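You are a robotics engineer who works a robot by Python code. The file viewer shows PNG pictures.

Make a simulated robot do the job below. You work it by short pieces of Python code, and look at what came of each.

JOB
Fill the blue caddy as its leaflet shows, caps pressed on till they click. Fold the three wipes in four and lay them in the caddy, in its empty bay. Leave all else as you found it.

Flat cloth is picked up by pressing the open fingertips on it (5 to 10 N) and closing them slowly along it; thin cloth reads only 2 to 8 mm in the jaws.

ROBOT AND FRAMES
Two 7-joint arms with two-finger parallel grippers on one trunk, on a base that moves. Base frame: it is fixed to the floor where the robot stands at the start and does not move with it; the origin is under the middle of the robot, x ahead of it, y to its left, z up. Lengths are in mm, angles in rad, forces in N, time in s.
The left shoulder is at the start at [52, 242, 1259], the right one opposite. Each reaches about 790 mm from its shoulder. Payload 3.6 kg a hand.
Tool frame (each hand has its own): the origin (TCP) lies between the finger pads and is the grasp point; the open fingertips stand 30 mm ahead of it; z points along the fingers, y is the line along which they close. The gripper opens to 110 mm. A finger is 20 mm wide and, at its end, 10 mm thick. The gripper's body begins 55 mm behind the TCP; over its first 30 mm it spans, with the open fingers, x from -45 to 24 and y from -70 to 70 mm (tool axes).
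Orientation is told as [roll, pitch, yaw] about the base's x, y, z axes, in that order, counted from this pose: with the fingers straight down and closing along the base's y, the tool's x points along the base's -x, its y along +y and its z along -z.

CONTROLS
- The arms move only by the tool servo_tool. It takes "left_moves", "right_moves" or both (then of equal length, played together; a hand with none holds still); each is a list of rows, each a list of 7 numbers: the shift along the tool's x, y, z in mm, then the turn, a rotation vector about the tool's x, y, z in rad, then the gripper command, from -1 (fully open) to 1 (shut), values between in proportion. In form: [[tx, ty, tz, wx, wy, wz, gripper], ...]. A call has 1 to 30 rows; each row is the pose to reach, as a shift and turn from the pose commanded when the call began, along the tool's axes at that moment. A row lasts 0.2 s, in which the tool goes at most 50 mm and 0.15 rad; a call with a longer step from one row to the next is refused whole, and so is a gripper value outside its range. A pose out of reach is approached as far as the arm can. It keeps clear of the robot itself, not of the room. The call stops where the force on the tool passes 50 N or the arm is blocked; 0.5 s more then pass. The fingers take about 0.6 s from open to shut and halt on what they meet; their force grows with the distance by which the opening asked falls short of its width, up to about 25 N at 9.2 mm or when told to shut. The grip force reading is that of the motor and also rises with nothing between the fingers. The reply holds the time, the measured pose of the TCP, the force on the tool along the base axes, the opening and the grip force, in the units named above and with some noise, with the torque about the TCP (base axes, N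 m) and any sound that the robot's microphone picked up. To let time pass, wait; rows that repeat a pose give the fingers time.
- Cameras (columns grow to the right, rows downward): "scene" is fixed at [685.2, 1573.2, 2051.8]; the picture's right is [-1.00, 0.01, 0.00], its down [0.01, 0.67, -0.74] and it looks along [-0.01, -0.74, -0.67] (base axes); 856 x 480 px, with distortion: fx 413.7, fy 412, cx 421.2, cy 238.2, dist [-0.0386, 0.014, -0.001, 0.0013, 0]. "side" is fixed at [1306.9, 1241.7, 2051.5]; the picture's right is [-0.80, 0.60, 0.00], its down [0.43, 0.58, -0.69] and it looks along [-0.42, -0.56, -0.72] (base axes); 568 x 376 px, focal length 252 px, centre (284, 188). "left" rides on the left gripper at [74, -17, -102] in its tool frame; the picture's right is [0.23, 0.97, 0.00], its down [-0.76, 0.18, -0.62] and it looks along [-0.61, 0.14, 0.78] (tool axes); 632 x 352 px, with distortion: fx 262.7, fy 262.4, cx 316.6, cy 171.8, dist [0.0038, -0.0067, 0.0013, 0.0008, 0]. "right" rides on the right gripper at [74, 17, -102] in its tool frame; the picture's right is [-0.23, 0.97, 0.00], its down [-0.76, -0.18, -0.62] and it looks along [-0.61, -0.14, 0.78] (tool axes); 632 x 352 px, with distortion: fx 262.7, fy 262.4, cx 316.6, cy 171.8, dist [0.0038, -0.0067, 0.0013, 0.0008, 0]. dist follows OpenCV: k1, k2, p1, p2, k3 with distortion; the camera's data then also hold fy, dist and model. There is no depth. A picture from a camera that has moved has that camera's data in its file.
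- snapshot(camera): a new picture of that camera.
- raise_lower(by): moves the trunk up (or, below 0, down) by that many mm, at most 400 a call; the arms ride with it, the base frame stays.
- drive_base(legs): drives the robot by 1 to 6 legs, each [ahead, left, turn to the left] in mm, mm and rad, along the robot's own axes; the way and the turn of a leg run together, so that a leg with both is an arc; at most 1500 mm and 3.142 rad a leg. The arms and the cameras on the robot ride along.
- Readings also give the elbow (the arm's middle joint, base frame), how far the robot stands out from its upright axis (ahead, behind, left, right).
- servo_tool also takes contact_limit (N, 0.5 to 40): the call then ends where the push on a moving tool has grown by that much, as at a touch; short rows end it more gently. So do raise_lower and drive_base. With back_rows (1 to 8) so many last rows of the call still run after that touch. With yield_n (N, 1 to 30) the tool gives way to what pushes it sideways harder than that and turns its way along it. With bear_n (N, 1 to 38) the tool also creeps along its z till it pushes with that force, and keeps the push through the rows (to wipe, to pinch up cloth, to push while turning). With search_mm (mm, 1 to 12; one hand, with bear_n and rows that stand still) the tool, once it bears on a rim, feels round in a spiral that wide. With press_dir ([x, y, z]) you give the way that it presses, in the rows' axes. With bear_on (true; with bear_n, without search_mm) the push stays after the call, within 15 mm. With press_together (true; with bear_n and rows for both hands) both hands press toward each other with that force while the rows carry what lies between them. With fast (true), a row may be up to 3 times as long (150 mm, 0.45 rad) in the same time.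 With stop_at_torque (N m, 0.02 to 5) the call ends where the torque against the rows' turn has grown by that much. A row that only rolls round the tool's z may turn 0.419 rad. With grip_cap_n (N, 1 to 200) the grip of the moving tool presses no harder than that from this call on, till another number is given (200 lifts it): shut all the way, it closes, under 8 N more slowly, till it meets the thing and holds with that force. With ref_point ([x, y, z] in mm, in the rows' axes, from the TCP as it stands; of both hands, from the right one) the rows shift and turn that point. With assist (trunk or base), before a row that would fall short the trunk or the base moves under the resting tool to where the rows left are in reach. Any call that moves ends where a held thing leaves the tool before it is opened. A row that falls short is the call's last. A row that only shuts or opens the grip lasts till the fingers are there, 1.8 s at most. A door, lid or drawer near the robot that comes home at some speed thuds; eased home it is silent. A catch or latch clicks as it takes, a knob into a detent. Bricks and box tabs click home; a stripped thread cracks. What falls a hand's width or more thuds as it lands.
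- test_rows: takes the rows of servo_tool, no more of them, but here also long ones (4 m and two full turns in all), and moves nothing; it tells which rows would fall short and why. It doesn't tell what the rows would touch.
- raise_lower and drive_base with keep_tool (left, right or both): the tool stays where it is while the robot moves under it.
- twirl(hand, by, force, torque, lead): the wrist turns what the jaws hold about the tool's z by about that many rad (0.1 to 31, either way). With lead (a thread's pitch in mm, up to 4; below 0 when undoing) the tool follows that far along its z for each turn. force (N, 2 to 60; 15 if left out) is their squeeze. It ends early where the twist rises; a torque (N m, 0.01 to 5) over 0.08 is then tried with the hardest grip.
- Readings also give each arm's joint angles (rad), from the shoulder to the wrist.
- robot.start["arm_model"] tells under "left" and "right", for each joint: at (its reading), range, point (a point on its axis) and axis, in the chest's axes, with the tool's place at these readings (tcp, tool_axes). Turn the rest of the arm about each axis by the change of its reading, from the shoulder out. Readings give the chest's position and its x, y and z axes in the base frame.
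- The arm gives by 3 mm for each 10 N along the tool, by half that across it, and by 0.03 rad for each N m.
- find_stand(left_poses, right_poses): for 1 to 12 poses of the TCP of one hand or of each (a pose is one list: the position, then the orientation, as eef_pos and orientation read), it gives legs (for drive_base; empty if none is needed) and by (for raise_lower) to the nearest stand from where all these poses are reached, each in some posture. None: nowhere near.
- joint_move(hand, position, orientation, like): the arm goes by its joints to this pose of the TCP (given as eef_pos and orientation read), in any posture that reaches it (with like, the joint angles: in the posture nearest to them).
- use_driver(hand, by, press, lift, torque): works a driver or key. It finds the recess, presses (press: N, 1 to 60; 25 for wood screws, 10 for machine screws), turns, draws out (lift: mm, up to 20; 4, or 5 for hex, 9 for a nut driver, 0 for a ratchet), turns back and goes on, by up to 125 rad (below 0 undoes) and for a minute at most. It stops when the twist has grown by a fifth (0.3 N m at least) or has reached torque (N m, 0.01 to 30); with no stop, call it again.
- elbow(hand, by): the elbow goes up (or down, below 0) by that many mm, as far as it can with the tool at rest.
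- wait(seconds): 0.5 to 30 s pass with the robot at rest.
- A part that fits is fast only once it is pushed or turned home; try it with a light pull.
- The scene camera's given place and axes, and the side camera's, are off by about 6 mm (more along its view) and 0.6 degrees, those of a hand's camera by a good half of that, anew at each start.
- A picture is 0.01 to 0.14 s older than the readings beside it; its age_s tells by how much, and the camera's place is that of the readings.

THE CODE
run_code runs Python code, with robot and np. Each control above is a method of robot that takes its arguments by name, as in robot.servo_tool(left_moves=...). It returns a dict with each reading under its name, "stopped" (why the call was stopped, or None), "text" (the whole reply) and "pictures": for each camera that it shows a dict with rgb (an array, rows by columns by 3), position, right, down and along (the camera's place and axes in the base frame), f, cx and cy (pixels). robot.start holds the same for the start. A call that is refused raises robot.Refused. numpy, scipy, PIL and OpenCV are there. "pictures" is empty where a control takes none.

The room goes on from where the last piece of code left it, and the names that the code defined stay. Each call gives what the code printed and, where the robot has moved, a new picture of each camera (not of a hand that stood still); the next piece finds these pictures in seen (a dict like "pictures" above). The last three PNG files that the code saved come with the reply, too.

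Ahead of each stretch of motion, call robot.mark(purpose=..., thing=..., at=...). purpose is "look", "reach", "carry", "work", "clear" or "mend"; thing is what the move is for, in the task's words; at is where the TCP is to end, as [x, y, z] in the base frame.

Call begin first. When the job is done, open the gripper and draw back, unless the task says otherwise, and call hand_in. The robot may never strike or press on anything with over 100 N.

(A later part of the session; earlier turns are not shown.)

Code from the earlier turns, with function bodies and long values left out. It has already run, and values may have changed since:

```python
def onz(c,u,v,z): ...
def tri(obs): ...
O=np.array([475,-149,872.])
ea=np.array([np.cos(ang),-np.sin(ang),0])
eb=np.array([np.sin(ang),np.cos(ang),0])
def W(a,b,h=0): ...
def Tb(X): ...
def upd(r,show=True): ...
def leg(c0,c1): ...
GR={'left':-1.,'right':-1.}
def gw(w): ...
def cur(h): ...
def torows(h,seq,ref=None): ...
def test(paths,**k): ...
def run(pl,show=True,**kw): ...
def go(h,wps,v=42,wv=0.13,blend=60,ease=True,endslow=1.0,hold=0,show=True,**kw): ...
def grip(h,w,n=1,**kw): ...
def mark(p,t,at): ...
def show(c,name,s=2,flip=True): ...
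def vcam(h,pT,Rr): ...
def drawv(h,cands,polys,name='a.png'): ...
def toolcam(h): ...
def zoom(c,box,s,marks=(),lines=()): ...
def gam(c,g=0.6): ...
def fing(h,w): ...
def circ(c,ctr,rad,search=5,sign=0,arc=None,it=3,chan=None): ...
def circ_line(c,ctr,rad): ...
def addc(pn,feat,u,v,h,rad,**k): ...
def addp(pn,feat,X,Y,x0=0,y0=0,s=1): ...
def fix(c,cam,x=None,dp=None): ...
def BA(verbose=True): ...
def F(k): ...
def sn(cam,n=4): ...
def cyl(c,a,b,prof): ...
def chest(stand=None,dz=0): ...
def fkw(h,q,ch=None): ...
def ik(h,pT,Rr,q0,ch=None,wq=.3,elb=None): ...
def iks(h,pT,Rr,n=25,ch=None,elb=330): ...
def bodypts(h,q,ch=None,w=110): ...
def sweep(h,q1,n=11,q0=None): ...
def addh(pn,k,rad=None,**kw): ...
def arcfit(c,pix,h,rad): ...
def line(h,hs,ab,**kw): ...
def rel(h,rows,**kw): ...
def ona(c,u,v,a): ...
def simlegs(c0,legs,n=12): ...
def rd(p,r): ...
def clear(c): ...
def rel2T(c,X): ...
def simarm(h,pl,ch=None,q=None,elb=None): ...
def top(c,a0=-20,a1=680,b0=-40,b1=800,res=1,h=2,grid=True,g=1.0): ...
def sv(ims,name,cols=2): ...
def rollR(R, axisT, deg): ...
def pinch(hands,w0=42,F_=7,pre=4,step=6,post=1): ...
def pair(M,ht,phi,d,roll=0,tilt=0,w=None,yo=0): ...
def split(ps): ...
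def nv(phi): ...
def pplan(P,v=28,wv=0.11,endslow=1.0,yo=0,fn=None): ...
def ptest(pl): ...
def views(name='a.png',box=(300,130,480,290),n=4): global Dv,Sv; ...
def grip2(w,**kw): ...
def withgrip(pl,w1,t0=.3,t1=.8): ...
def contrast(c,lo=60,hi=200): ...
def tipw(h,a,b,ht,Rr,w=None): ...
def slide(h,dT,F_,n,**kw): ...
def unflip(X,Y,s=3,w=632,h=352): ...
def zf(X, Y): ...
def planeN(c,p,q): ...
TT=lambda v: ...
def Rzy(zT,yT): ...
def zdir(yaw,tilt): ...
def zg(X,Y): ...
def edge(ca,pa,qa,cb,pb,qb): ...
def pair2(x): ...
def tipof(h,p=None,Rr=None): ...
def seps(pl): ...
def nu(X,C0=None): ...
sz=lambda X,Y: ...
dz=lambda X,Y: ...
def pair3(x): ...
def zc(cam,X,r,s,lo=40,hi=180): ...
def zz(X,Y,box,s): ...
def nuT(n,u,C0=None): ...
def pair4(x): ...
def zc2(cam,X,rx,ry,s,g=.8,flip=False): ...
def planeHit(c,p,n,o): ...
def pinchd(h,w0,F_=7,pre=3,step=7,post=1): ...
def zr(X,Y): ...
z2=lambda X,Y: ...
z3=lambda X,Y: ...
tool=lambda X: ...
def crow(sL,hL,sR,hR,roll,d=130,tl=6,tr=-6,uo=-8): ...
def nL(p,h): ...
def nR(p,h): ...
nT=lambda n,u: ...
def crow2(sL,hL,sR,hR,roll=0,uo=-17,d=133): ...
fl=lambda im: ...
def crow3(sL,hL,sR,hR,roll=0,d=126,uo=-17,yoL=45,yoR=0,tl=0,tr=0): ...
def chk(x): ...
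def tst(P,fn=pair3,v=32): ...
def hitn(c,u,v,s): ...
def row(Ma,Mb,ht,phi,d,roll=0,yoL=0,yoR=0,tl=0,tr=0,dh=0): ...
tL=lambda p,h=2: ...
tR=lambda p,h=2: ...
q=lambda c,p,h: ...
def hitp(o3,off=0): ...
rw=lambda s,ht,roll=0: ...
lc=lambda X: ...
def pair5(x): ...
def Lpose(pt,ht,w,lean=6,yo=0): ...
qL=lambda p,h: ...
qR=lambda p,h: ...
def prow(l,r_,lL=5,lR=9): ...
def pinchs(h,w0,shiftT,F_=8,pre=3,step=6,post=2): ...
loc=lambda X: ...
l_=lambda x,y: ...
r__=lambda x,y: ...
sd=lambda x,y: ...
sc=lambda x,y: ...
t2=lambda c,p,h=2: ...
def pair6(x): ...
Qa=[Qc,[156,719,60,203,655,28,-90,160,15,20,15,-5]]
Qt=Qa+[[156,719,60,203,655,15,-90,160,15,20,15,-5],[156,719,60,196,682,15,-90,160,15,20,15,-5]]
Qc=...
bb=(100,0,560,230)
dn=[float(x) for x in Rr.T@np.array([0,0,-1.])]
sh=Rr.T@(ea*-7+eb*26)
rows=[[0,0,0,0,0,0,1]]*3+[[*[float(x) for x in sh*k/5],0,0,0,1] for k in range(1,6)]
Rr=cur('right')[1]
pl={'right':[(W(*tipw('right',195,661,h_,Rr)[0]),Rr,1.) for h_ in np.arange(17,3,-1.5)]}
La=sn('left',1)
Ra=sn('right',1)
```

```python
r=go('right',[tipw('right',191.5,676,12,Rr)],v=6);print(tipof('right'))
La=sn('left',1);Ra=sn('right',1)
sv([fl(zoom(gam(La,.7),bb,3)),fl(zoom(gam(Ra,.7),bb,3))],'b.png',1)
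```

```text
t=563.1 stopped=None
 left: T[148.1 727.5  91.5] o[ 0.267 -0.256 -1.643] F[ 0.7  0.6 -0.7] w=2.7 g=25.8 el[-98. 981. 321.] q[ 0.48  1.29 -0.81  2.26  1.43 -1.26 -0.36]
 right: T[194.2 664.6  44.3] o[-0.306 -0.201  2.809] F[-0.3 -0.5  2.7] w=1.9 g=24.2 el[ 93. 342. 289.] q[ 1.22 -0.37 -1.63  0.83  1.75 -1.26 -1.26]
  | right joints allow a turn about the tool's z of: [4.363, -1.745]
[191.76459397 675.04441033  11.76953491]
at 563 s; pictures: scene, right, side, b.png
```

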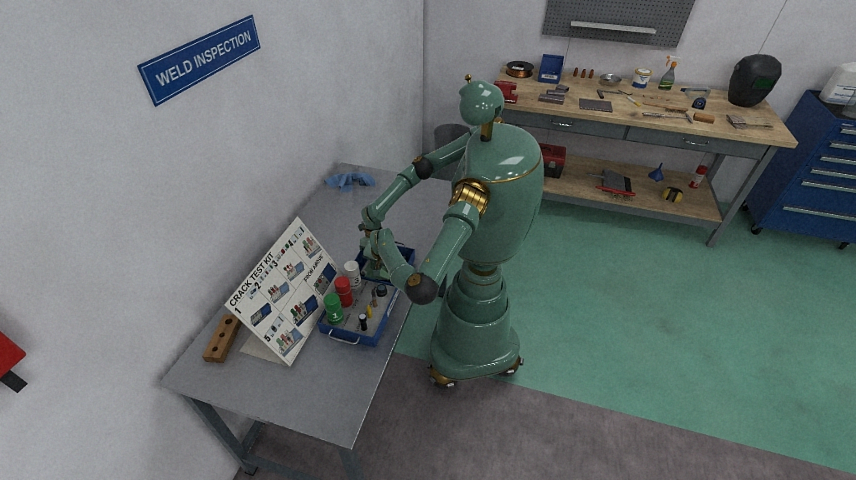

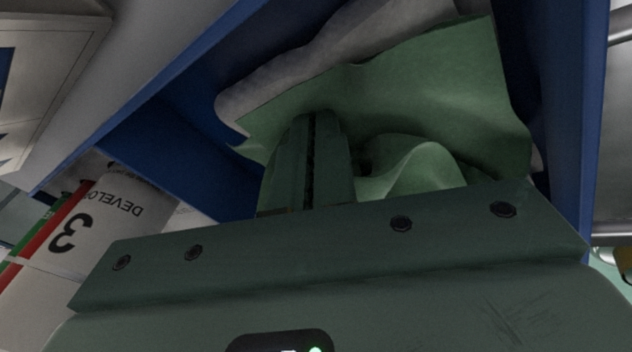

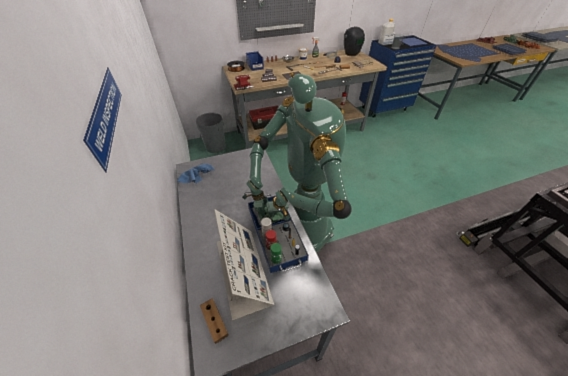

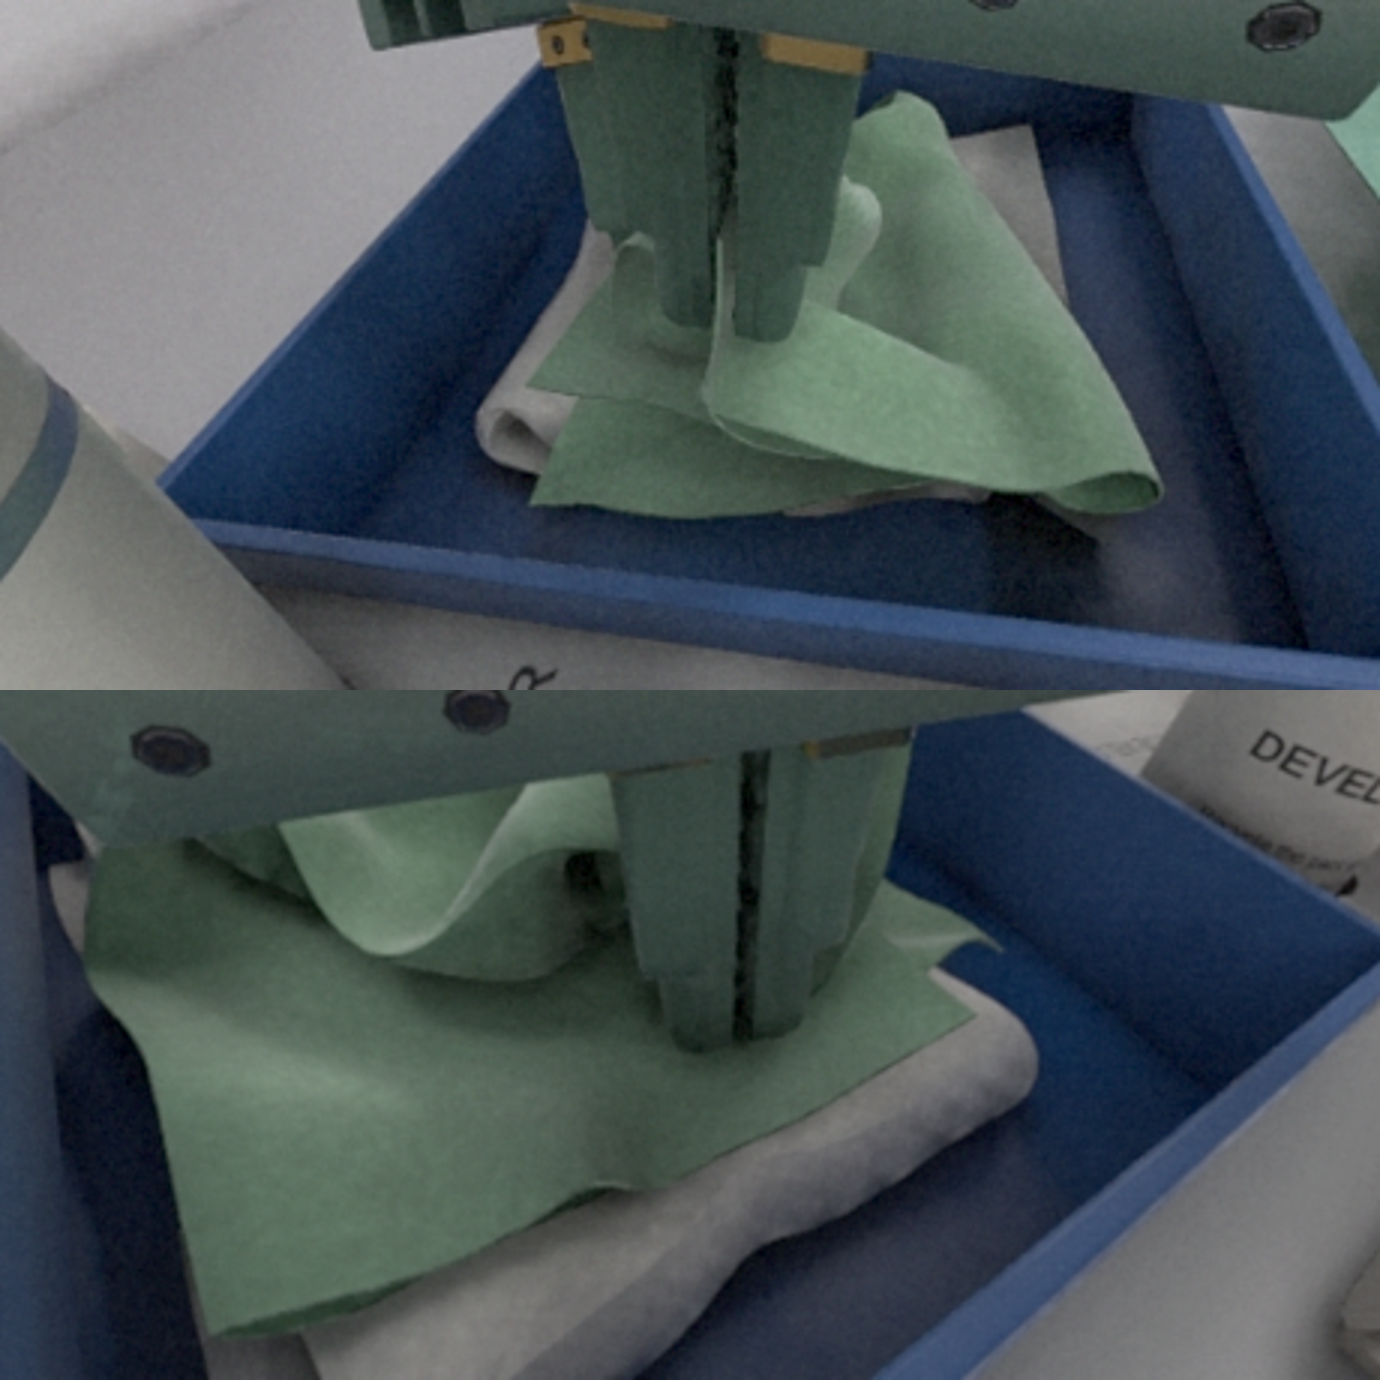

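```python
Qs=[156,719,60,191.5,676,12,-90,160,15,20,15,-5]
Qe=[156,719,60,186,692,12,-90,160,15,20,15,-5]
if ptest(pplan([Qs,Qe],v=6,fn=pair6)):
    r=go('right',[tipw('right',186,692,12,Rr)],v=6);print(tipof('right'))
    La=sn('left',2);Ra=sn('right',2)
    sv([fl(zoom(gam(La,.7),bb,3)),fl(zoom(gam(Ra,.7),bb,3))],'b.png',1)
```

```text
5 rows: right hand would fall short: row 4, 5 (row 4: joint 2 at its end (1 is at the shoulder); short by 5.0 mm and 0.0 rad; the last pose is in reach with the trunk moved by -50.0 mm; with assist the robot looks for a place from which the rows are in reach)
at 563 s; pictures: scene, side
```

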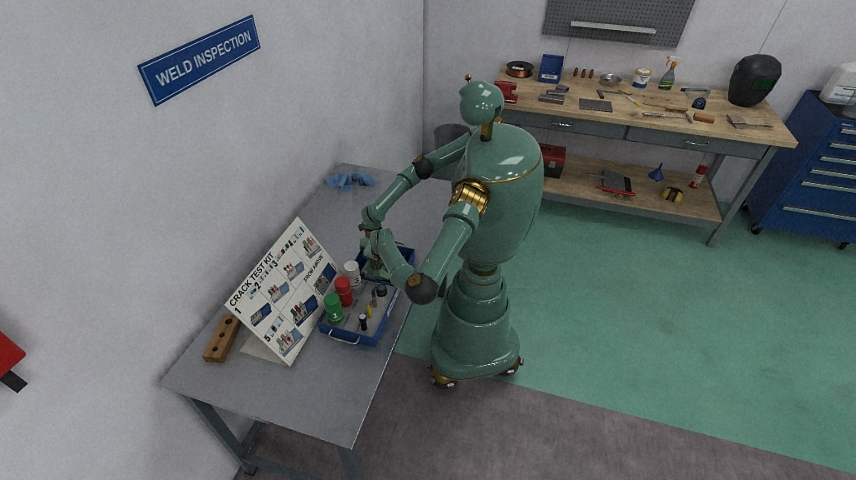

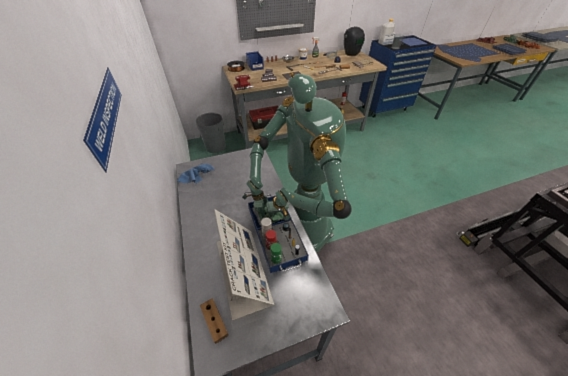

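```python
Qe=[156,719,60,186,693,12.6,-90,160,15,24.5,15,-4]
pl=pplan([Qs,Qe],v=6,fn=pair6)
if ptest(pl):
    r=run({'right':pl['right']});print(tipof('right'));Qc=Qe
    La=sn('left',2);Ra=sn('right',2)
    sv([fl(zoom(gam(La,.7),bb,3)),fl(zoom(gam(Ra,.7),bb,3))],'b.png',1)
```

```text
5 rows: every row is in reach
t=564.6 stopped=None
 left: T[148.  727.7  91.5] o[ 0.267 -0.256 -1.643] F[ 0.7  0.8 -0.4] w=2.7 g=24.8 el[-98. 981. 321.] q[ 0.48  1.29 -0.81  2.26  1.43 -1.26 -0.36]
 right: T[187.6 680.8  44.3] o[-0.383 -0.202  2.82 ] F[-0.  -0.6  2.4] w=2.1 g=24.4 el[ 91. 341. 283.] q[ 1.19 -0.37 -1.62  0.86  1.69 -1.17 -1.27]
  | right joints allow a turn about the tool's z of: [4.363, -1.745]
[185.85960574 693.20882591  12.53935614]
at 565 s; pictures: scene, right, side, b.png
```

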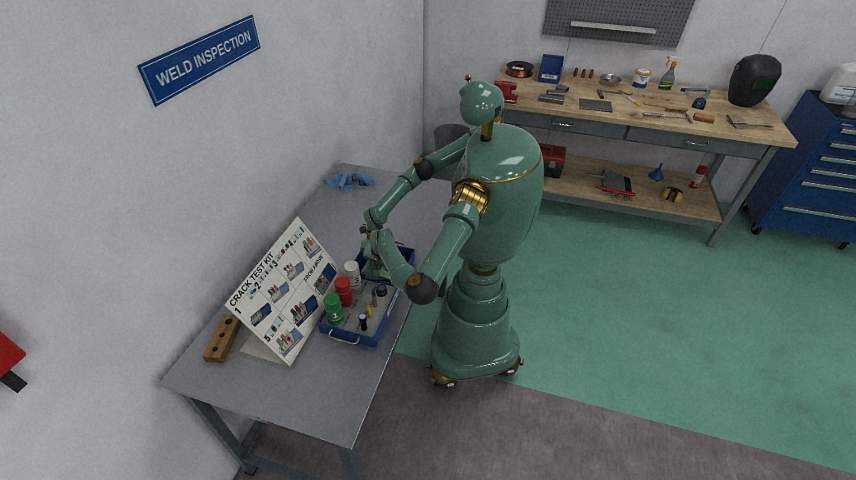

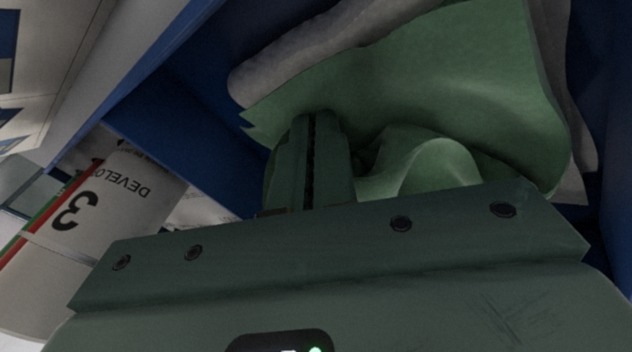

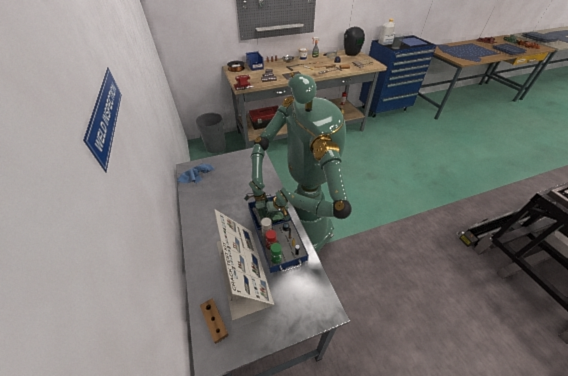

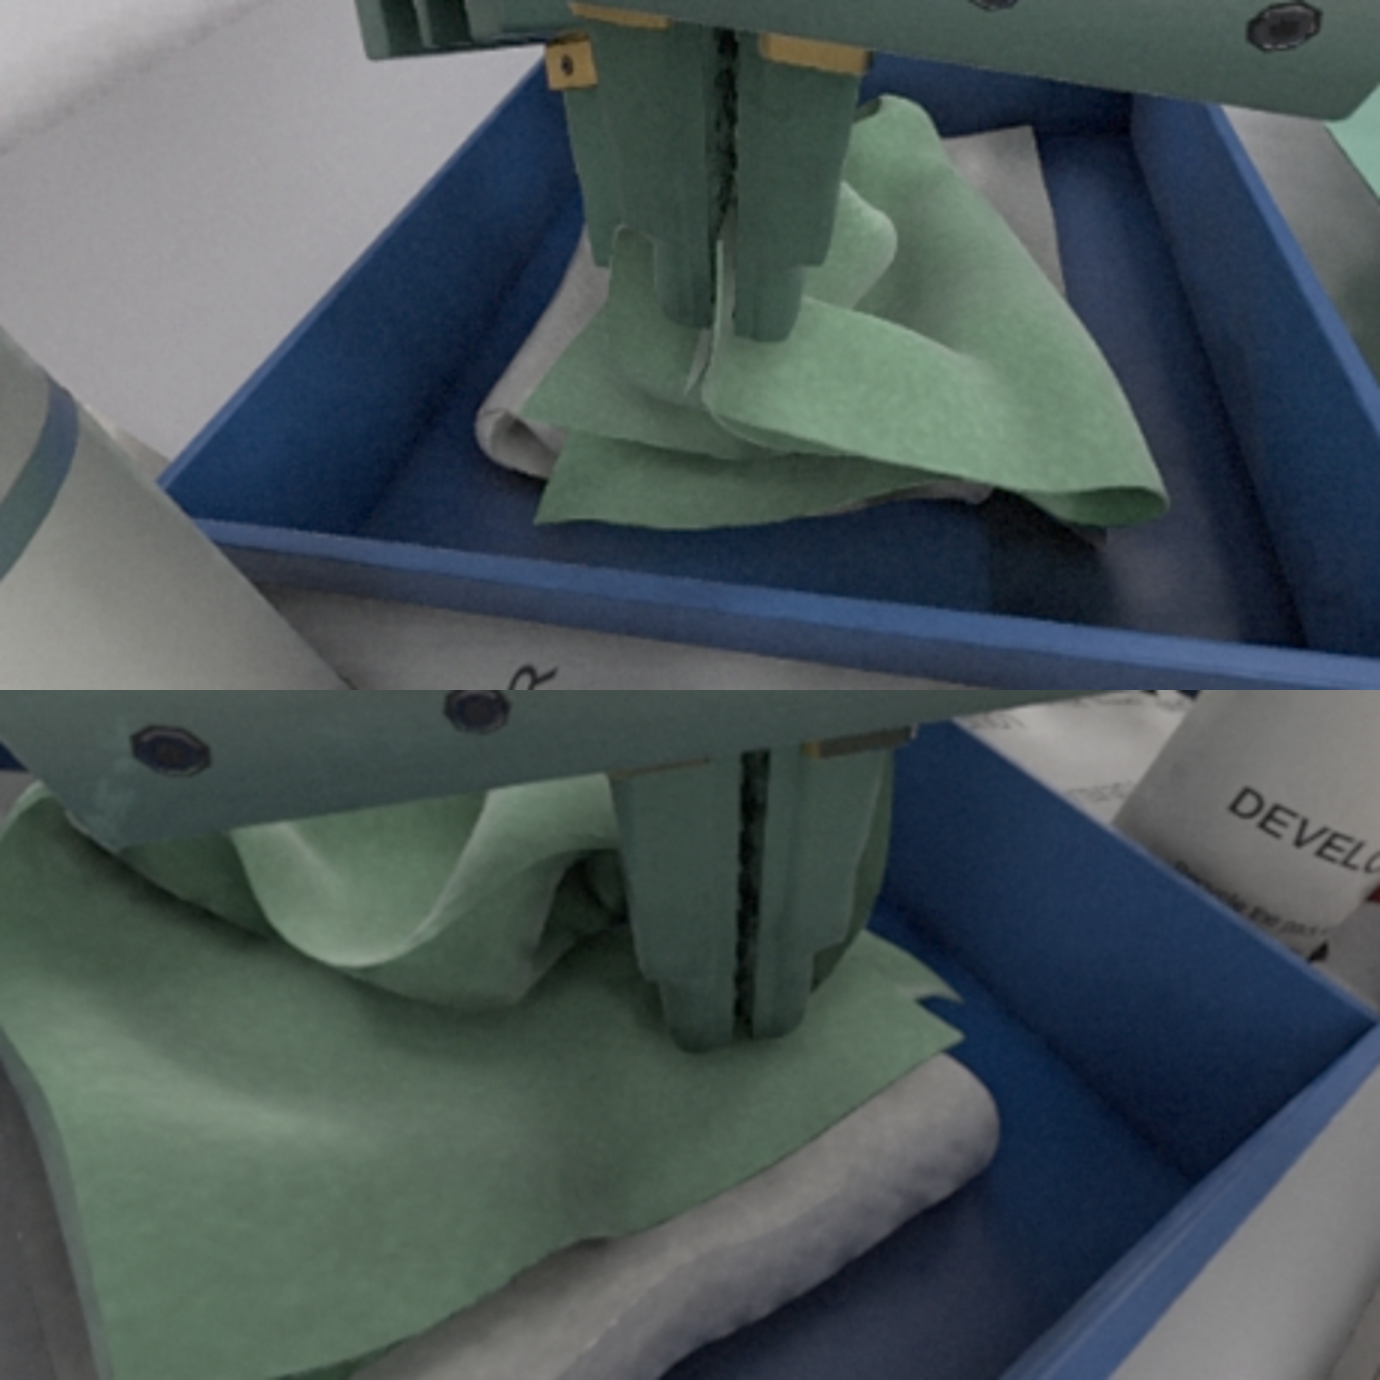

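```python
for nm,a_,b_ in[('c4',(517,414),(966,1037-690)),('c3',(532,523),(965,1001-690))]:
    X,e=tri([(La,*zz(*a_,bb,3)),(Ra,*zz(*b_,bb,3))]);print(nm,Tb(X).round(),np.round(e,1))
print('fold edge',[Tb(onz(Ra,*zz(p[0],p[1]-690,bb,3),O[2]+18)).round() for p in[(100,1375),(45,1110),(0,850)]])
Q3=[Qc,[152,719,72,184,686,42,-90,160,14,23,13,-4],[142,716,88,172,640,88,-90,168,10,17,9,-2],[152,714,74,188,618,72,-90,174,8,14,8,2],[166,714,40,203,612,38,-90,178,5,12,6,5]]
pl=pplan(Q3,v=18,fn=pair6);print(seps(pl))
if ptest(pl):
    mark('work','green wipe',(201,606,68))
    r=run(pl);Qc=Q3[-1]
    La=sn('left',2);Ra=sn('right',2)
    sv([fl(zoom(gam(La,.7),bb,3)),fl(zoom(gam(Ra,.7),bb,3))],'b.png',1)
```

```text
c4 [214. 722.  27.] [1. 1.]
c3 [203. 743.  18.] [0.8 0.8]
fold edge [array([206., 599.,  18.]), array([173., 597.,  18.]), array([121., 595.,  18.])]
[ 59.  56.  55.  58.  66.  78.  93. 103. 107. 109. 109.]
11 rows: every row is in reach
t=567.1 stopped=None
 left: T[163.  716.9  72.5] o[ 0.106 -0.084 -1.582] F[0.5 0.5 0.1] w=2.7 g=24.5 el[-49. 949. 277.] q[ 0.66  1.07 -0.93  2.14  1.56 -1.72 -0.11]
 right: T[200.4 605.9  71. ] o[-0.213  0.079  3.106] F[-0.  -0.3  0.8] w=2.1 g=24.8 el[126. 288. 316.] q[ 1.35 -0.18 -1.72  1.24  1.64 -1.38 -1.23]
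  | left joints allow a turn about the tool's z of: [2.793, -2.967]
  | right joints allow a turn about the tool's z of: [4.363, -1.745]
at 567 s; pictures: scene, right, left, side, b.png
```

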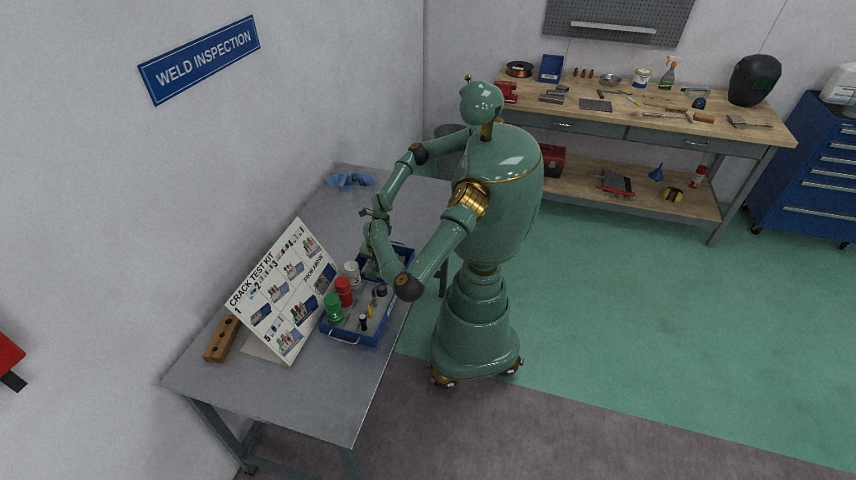

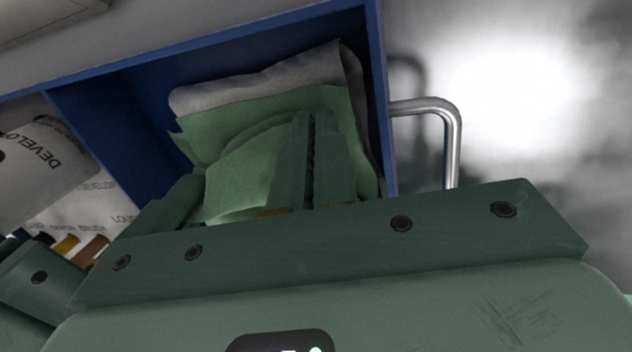

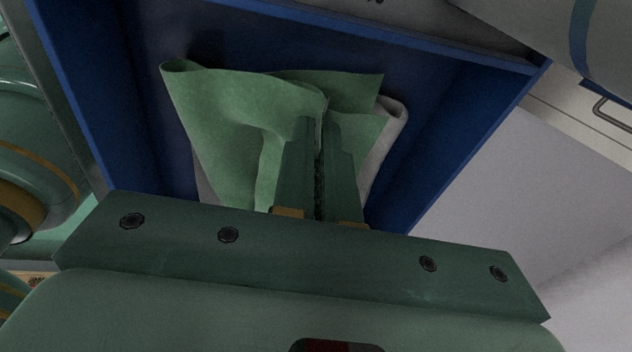

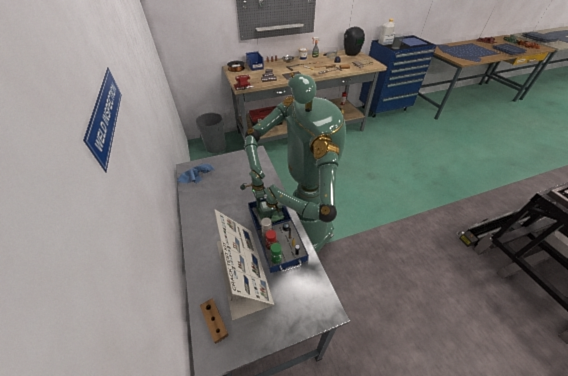

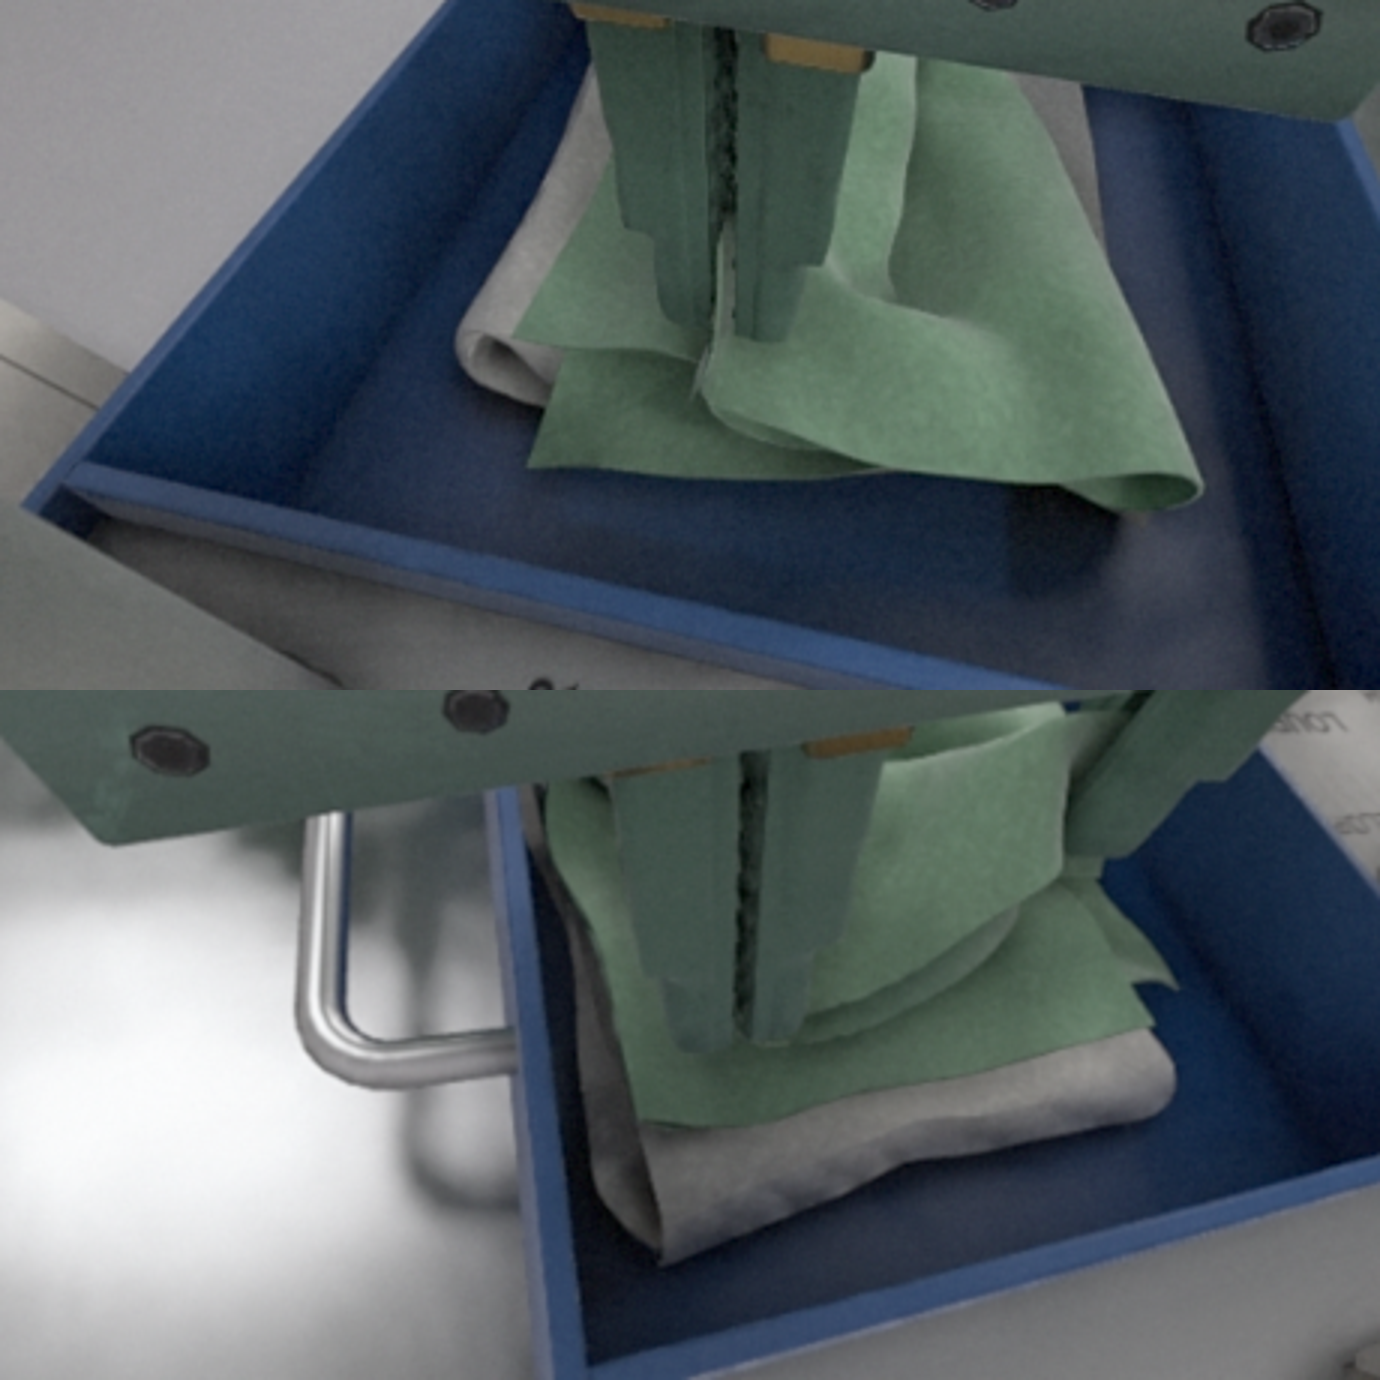

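```python
Q4=[Qc,[171,714,27,207,610,27,-90,178,4,11,2,5]]
r=run(pplan(Q4,v=10,fn=pair6),False);Qc=Q4[-1]
mark('clear','green wipe',(180,716,125))
GR['left']=gw(50);GR['right']=gw(16)
Rl=cur('left')[1];sh=Rl.T@(ea*14)
r=upd(robot.servo_tool(left_moves=[[*[float(x) for x in sh*k/3],0,0,0,gw(w)] for k,w in((1,18),(2,36),(3,50),(3,50))],right_moves=[[0,0,0,0,0,0,gw(16)]]*4),False)
La=sn('left',1);i1=fl(zoom(gam(La,.7),bb,3))
Q5=[[185,714,27,207,610,27,-90,178,4,11,2,5],[186,714,60,209,609,58,-90,178,4,11,2,5],[175,705,105,205,590,110,-90,165,4,11,2,5]]
r=run(pplan(Q5,v=24,fn=pair6));Qc=Q5[-1]
La=sn('left',3);Ra=sn('right',3)
sv([i1,fl(zoom(gam(La,.7),bb,3))],'b.png',1);sv([fl(zoom(gam(Ra,.7),bb,3))],'c.png',1)
views('a.png',(330,200,450,320))
```

```text
t=571.0 stopped=None
 left: T[172.9 707.2 137.9] o[ 0.04  -0.068 -1.575] F[0.7 0.6 0.1] w=50.4 g=0.1 el[-16. 945. 302.] q[ 0.91  1.05 -0.98  2.16  1.88 -1.97  0.06]
 right: T[202.  584.2 144.2] o[-0.204  0.033  2.884] F[ 0.2 -0.3  0.7] w=16.0 g=0.1 el[144. 264. 364.] q[ 1.51 -0.1  -1.67  1.41  1.8  -1.52 -0.9 ]
  | left joints allow a turn about the tool's z of: [3.491, -2.967]
  | right joints allow a turn about the tool's z of: [4.363, -2.094]
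at 571 s; pictures: scene, right, left, side, b.png, c.png, a.png
```

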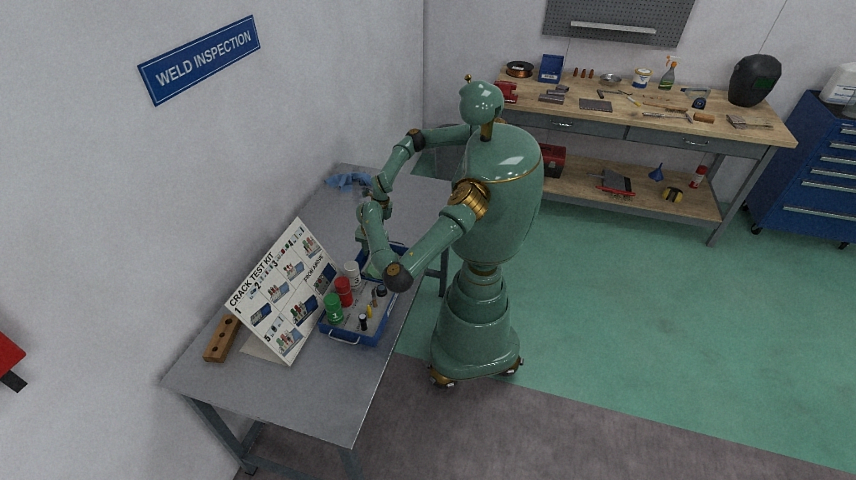

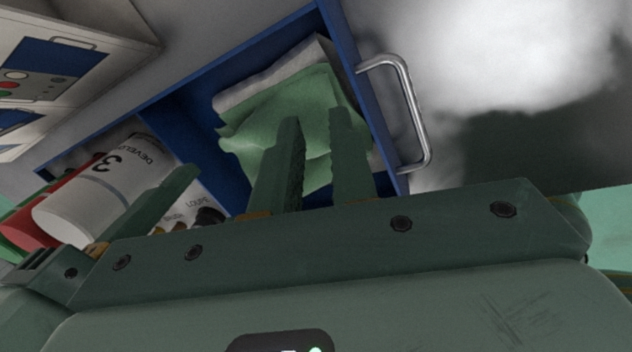

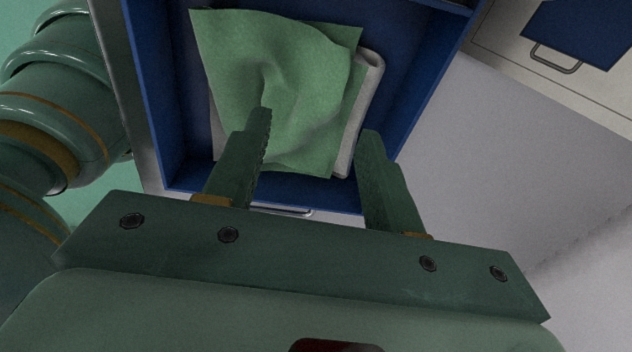

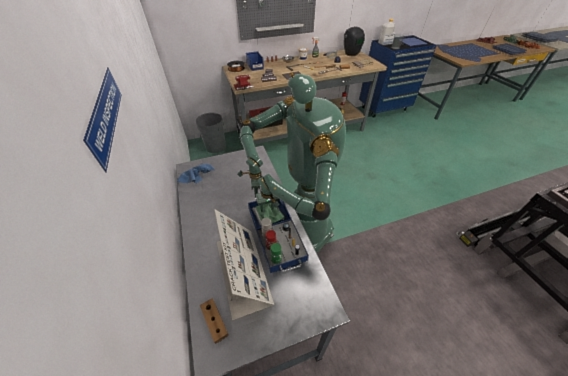

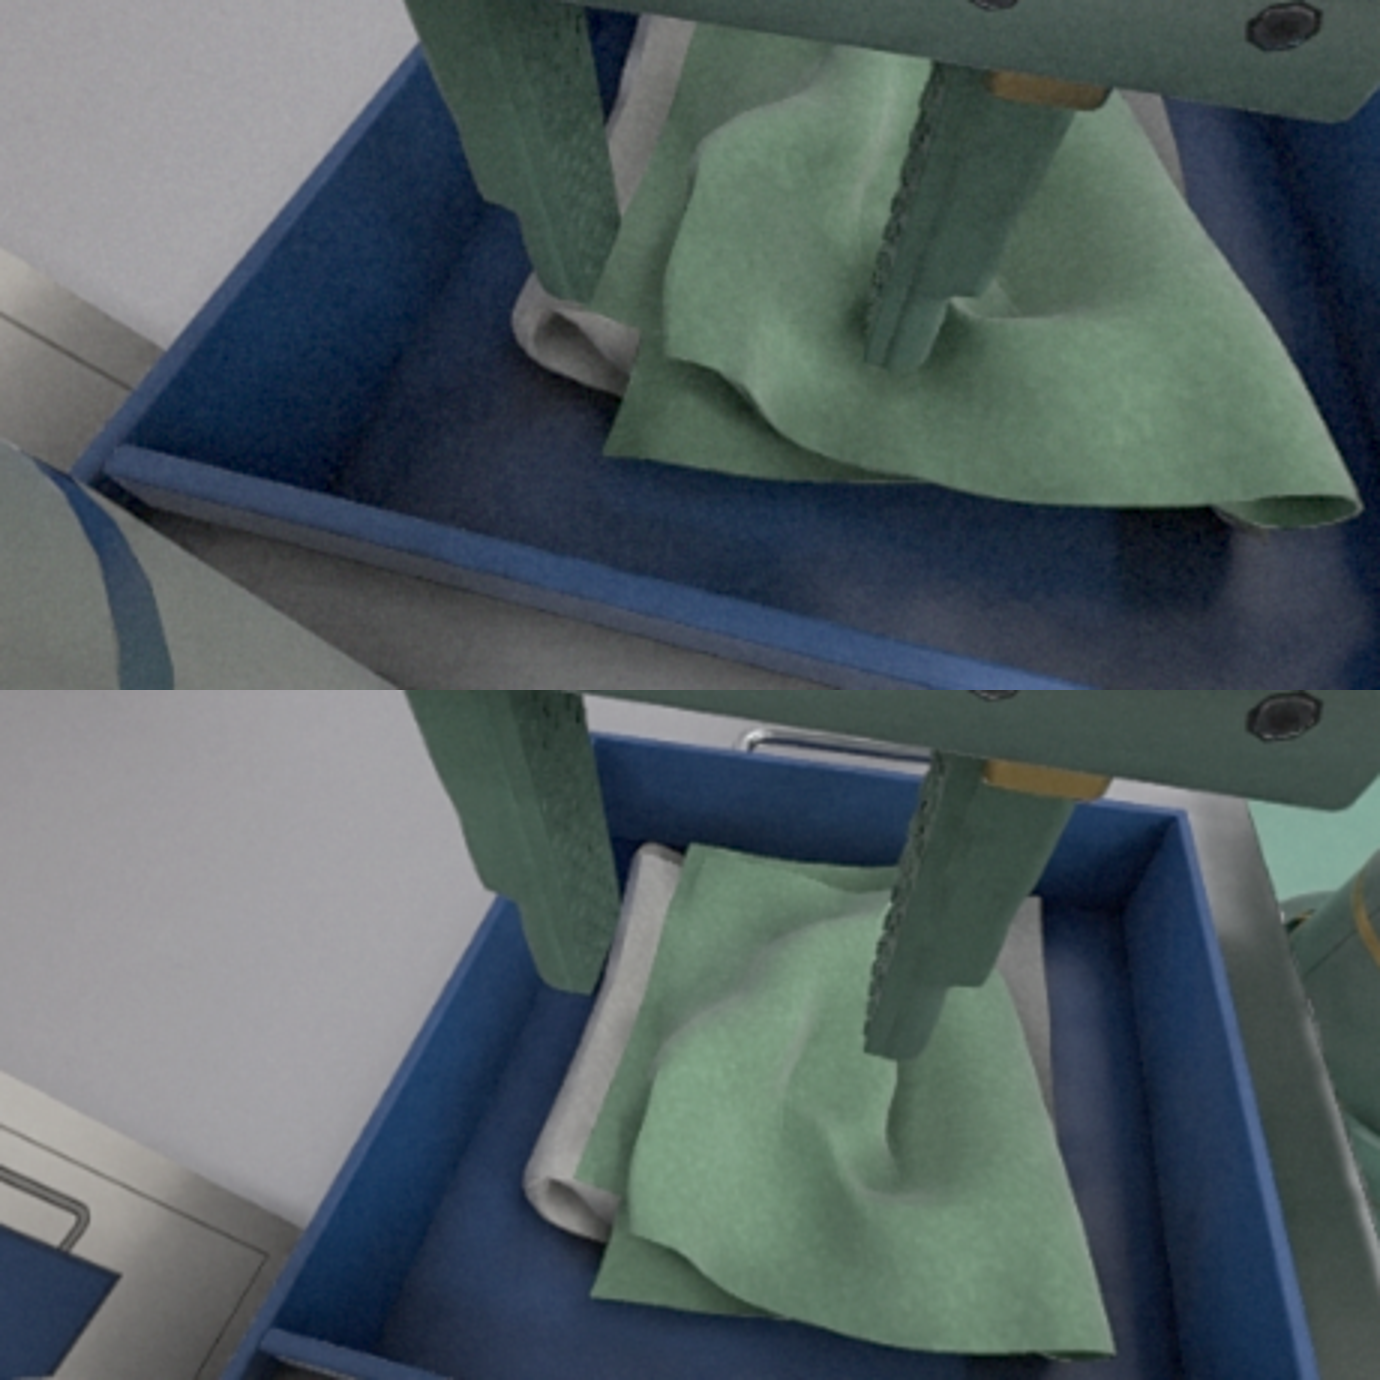

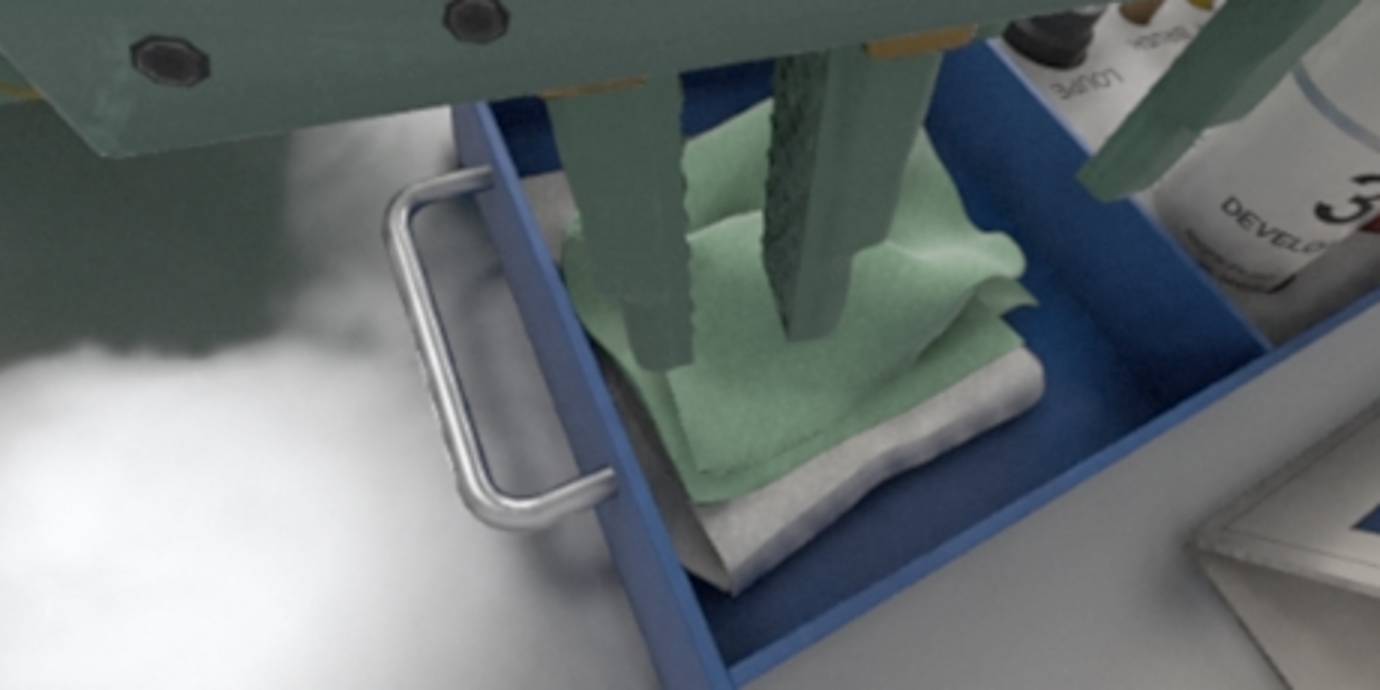

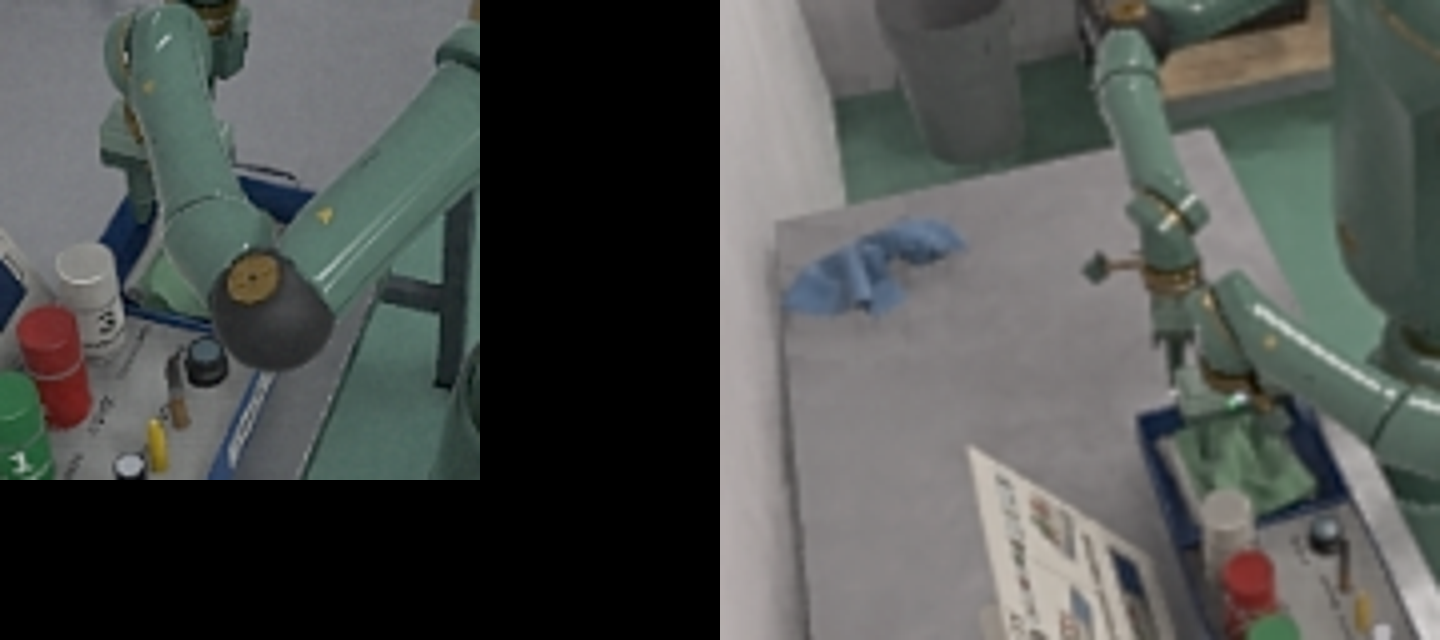

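```python
for nm,a_,b_ in[('top corner',(632,1237-690),(1024,272)),('A',(702,852-690),(703,472)),('B',(690,845-690),(697,500)),('c4',(577,1175-690),(1024,345)),('c3',(591,1297-690),(1038,303)),('edge',(660,1055-690),(915,358))]:
    X,e=tri([(La,*zz(*a_,bb,3)),(Ra,*zz(*b_,bb,3))]);print(nm,Tb(X).round(),np.round(e,1))
sv([top(La,40,280,560,800,.3,h=28,g=.7),top(Ra,40,280,560,800,.3,h=28,g=.7)],'b.png',2)
sv([fl(zoom(gam(Ra,.6),(200,90,290,190),10))],'c.png',1)
```

```text
top corner [194. 732.  33.] [1. 1.]
A [210. 599.  28.] [0. 0.]
B [215. 595.  26.] [0.1 0.1]
c4 [214. 719.  25.] [1.1 1.1]
c3 [202. 743.  17.] [0.5 0.5]
edge [203. 680.  24.] [1.1 1.1]
at 571 s; pictures: b.png, c.png
```

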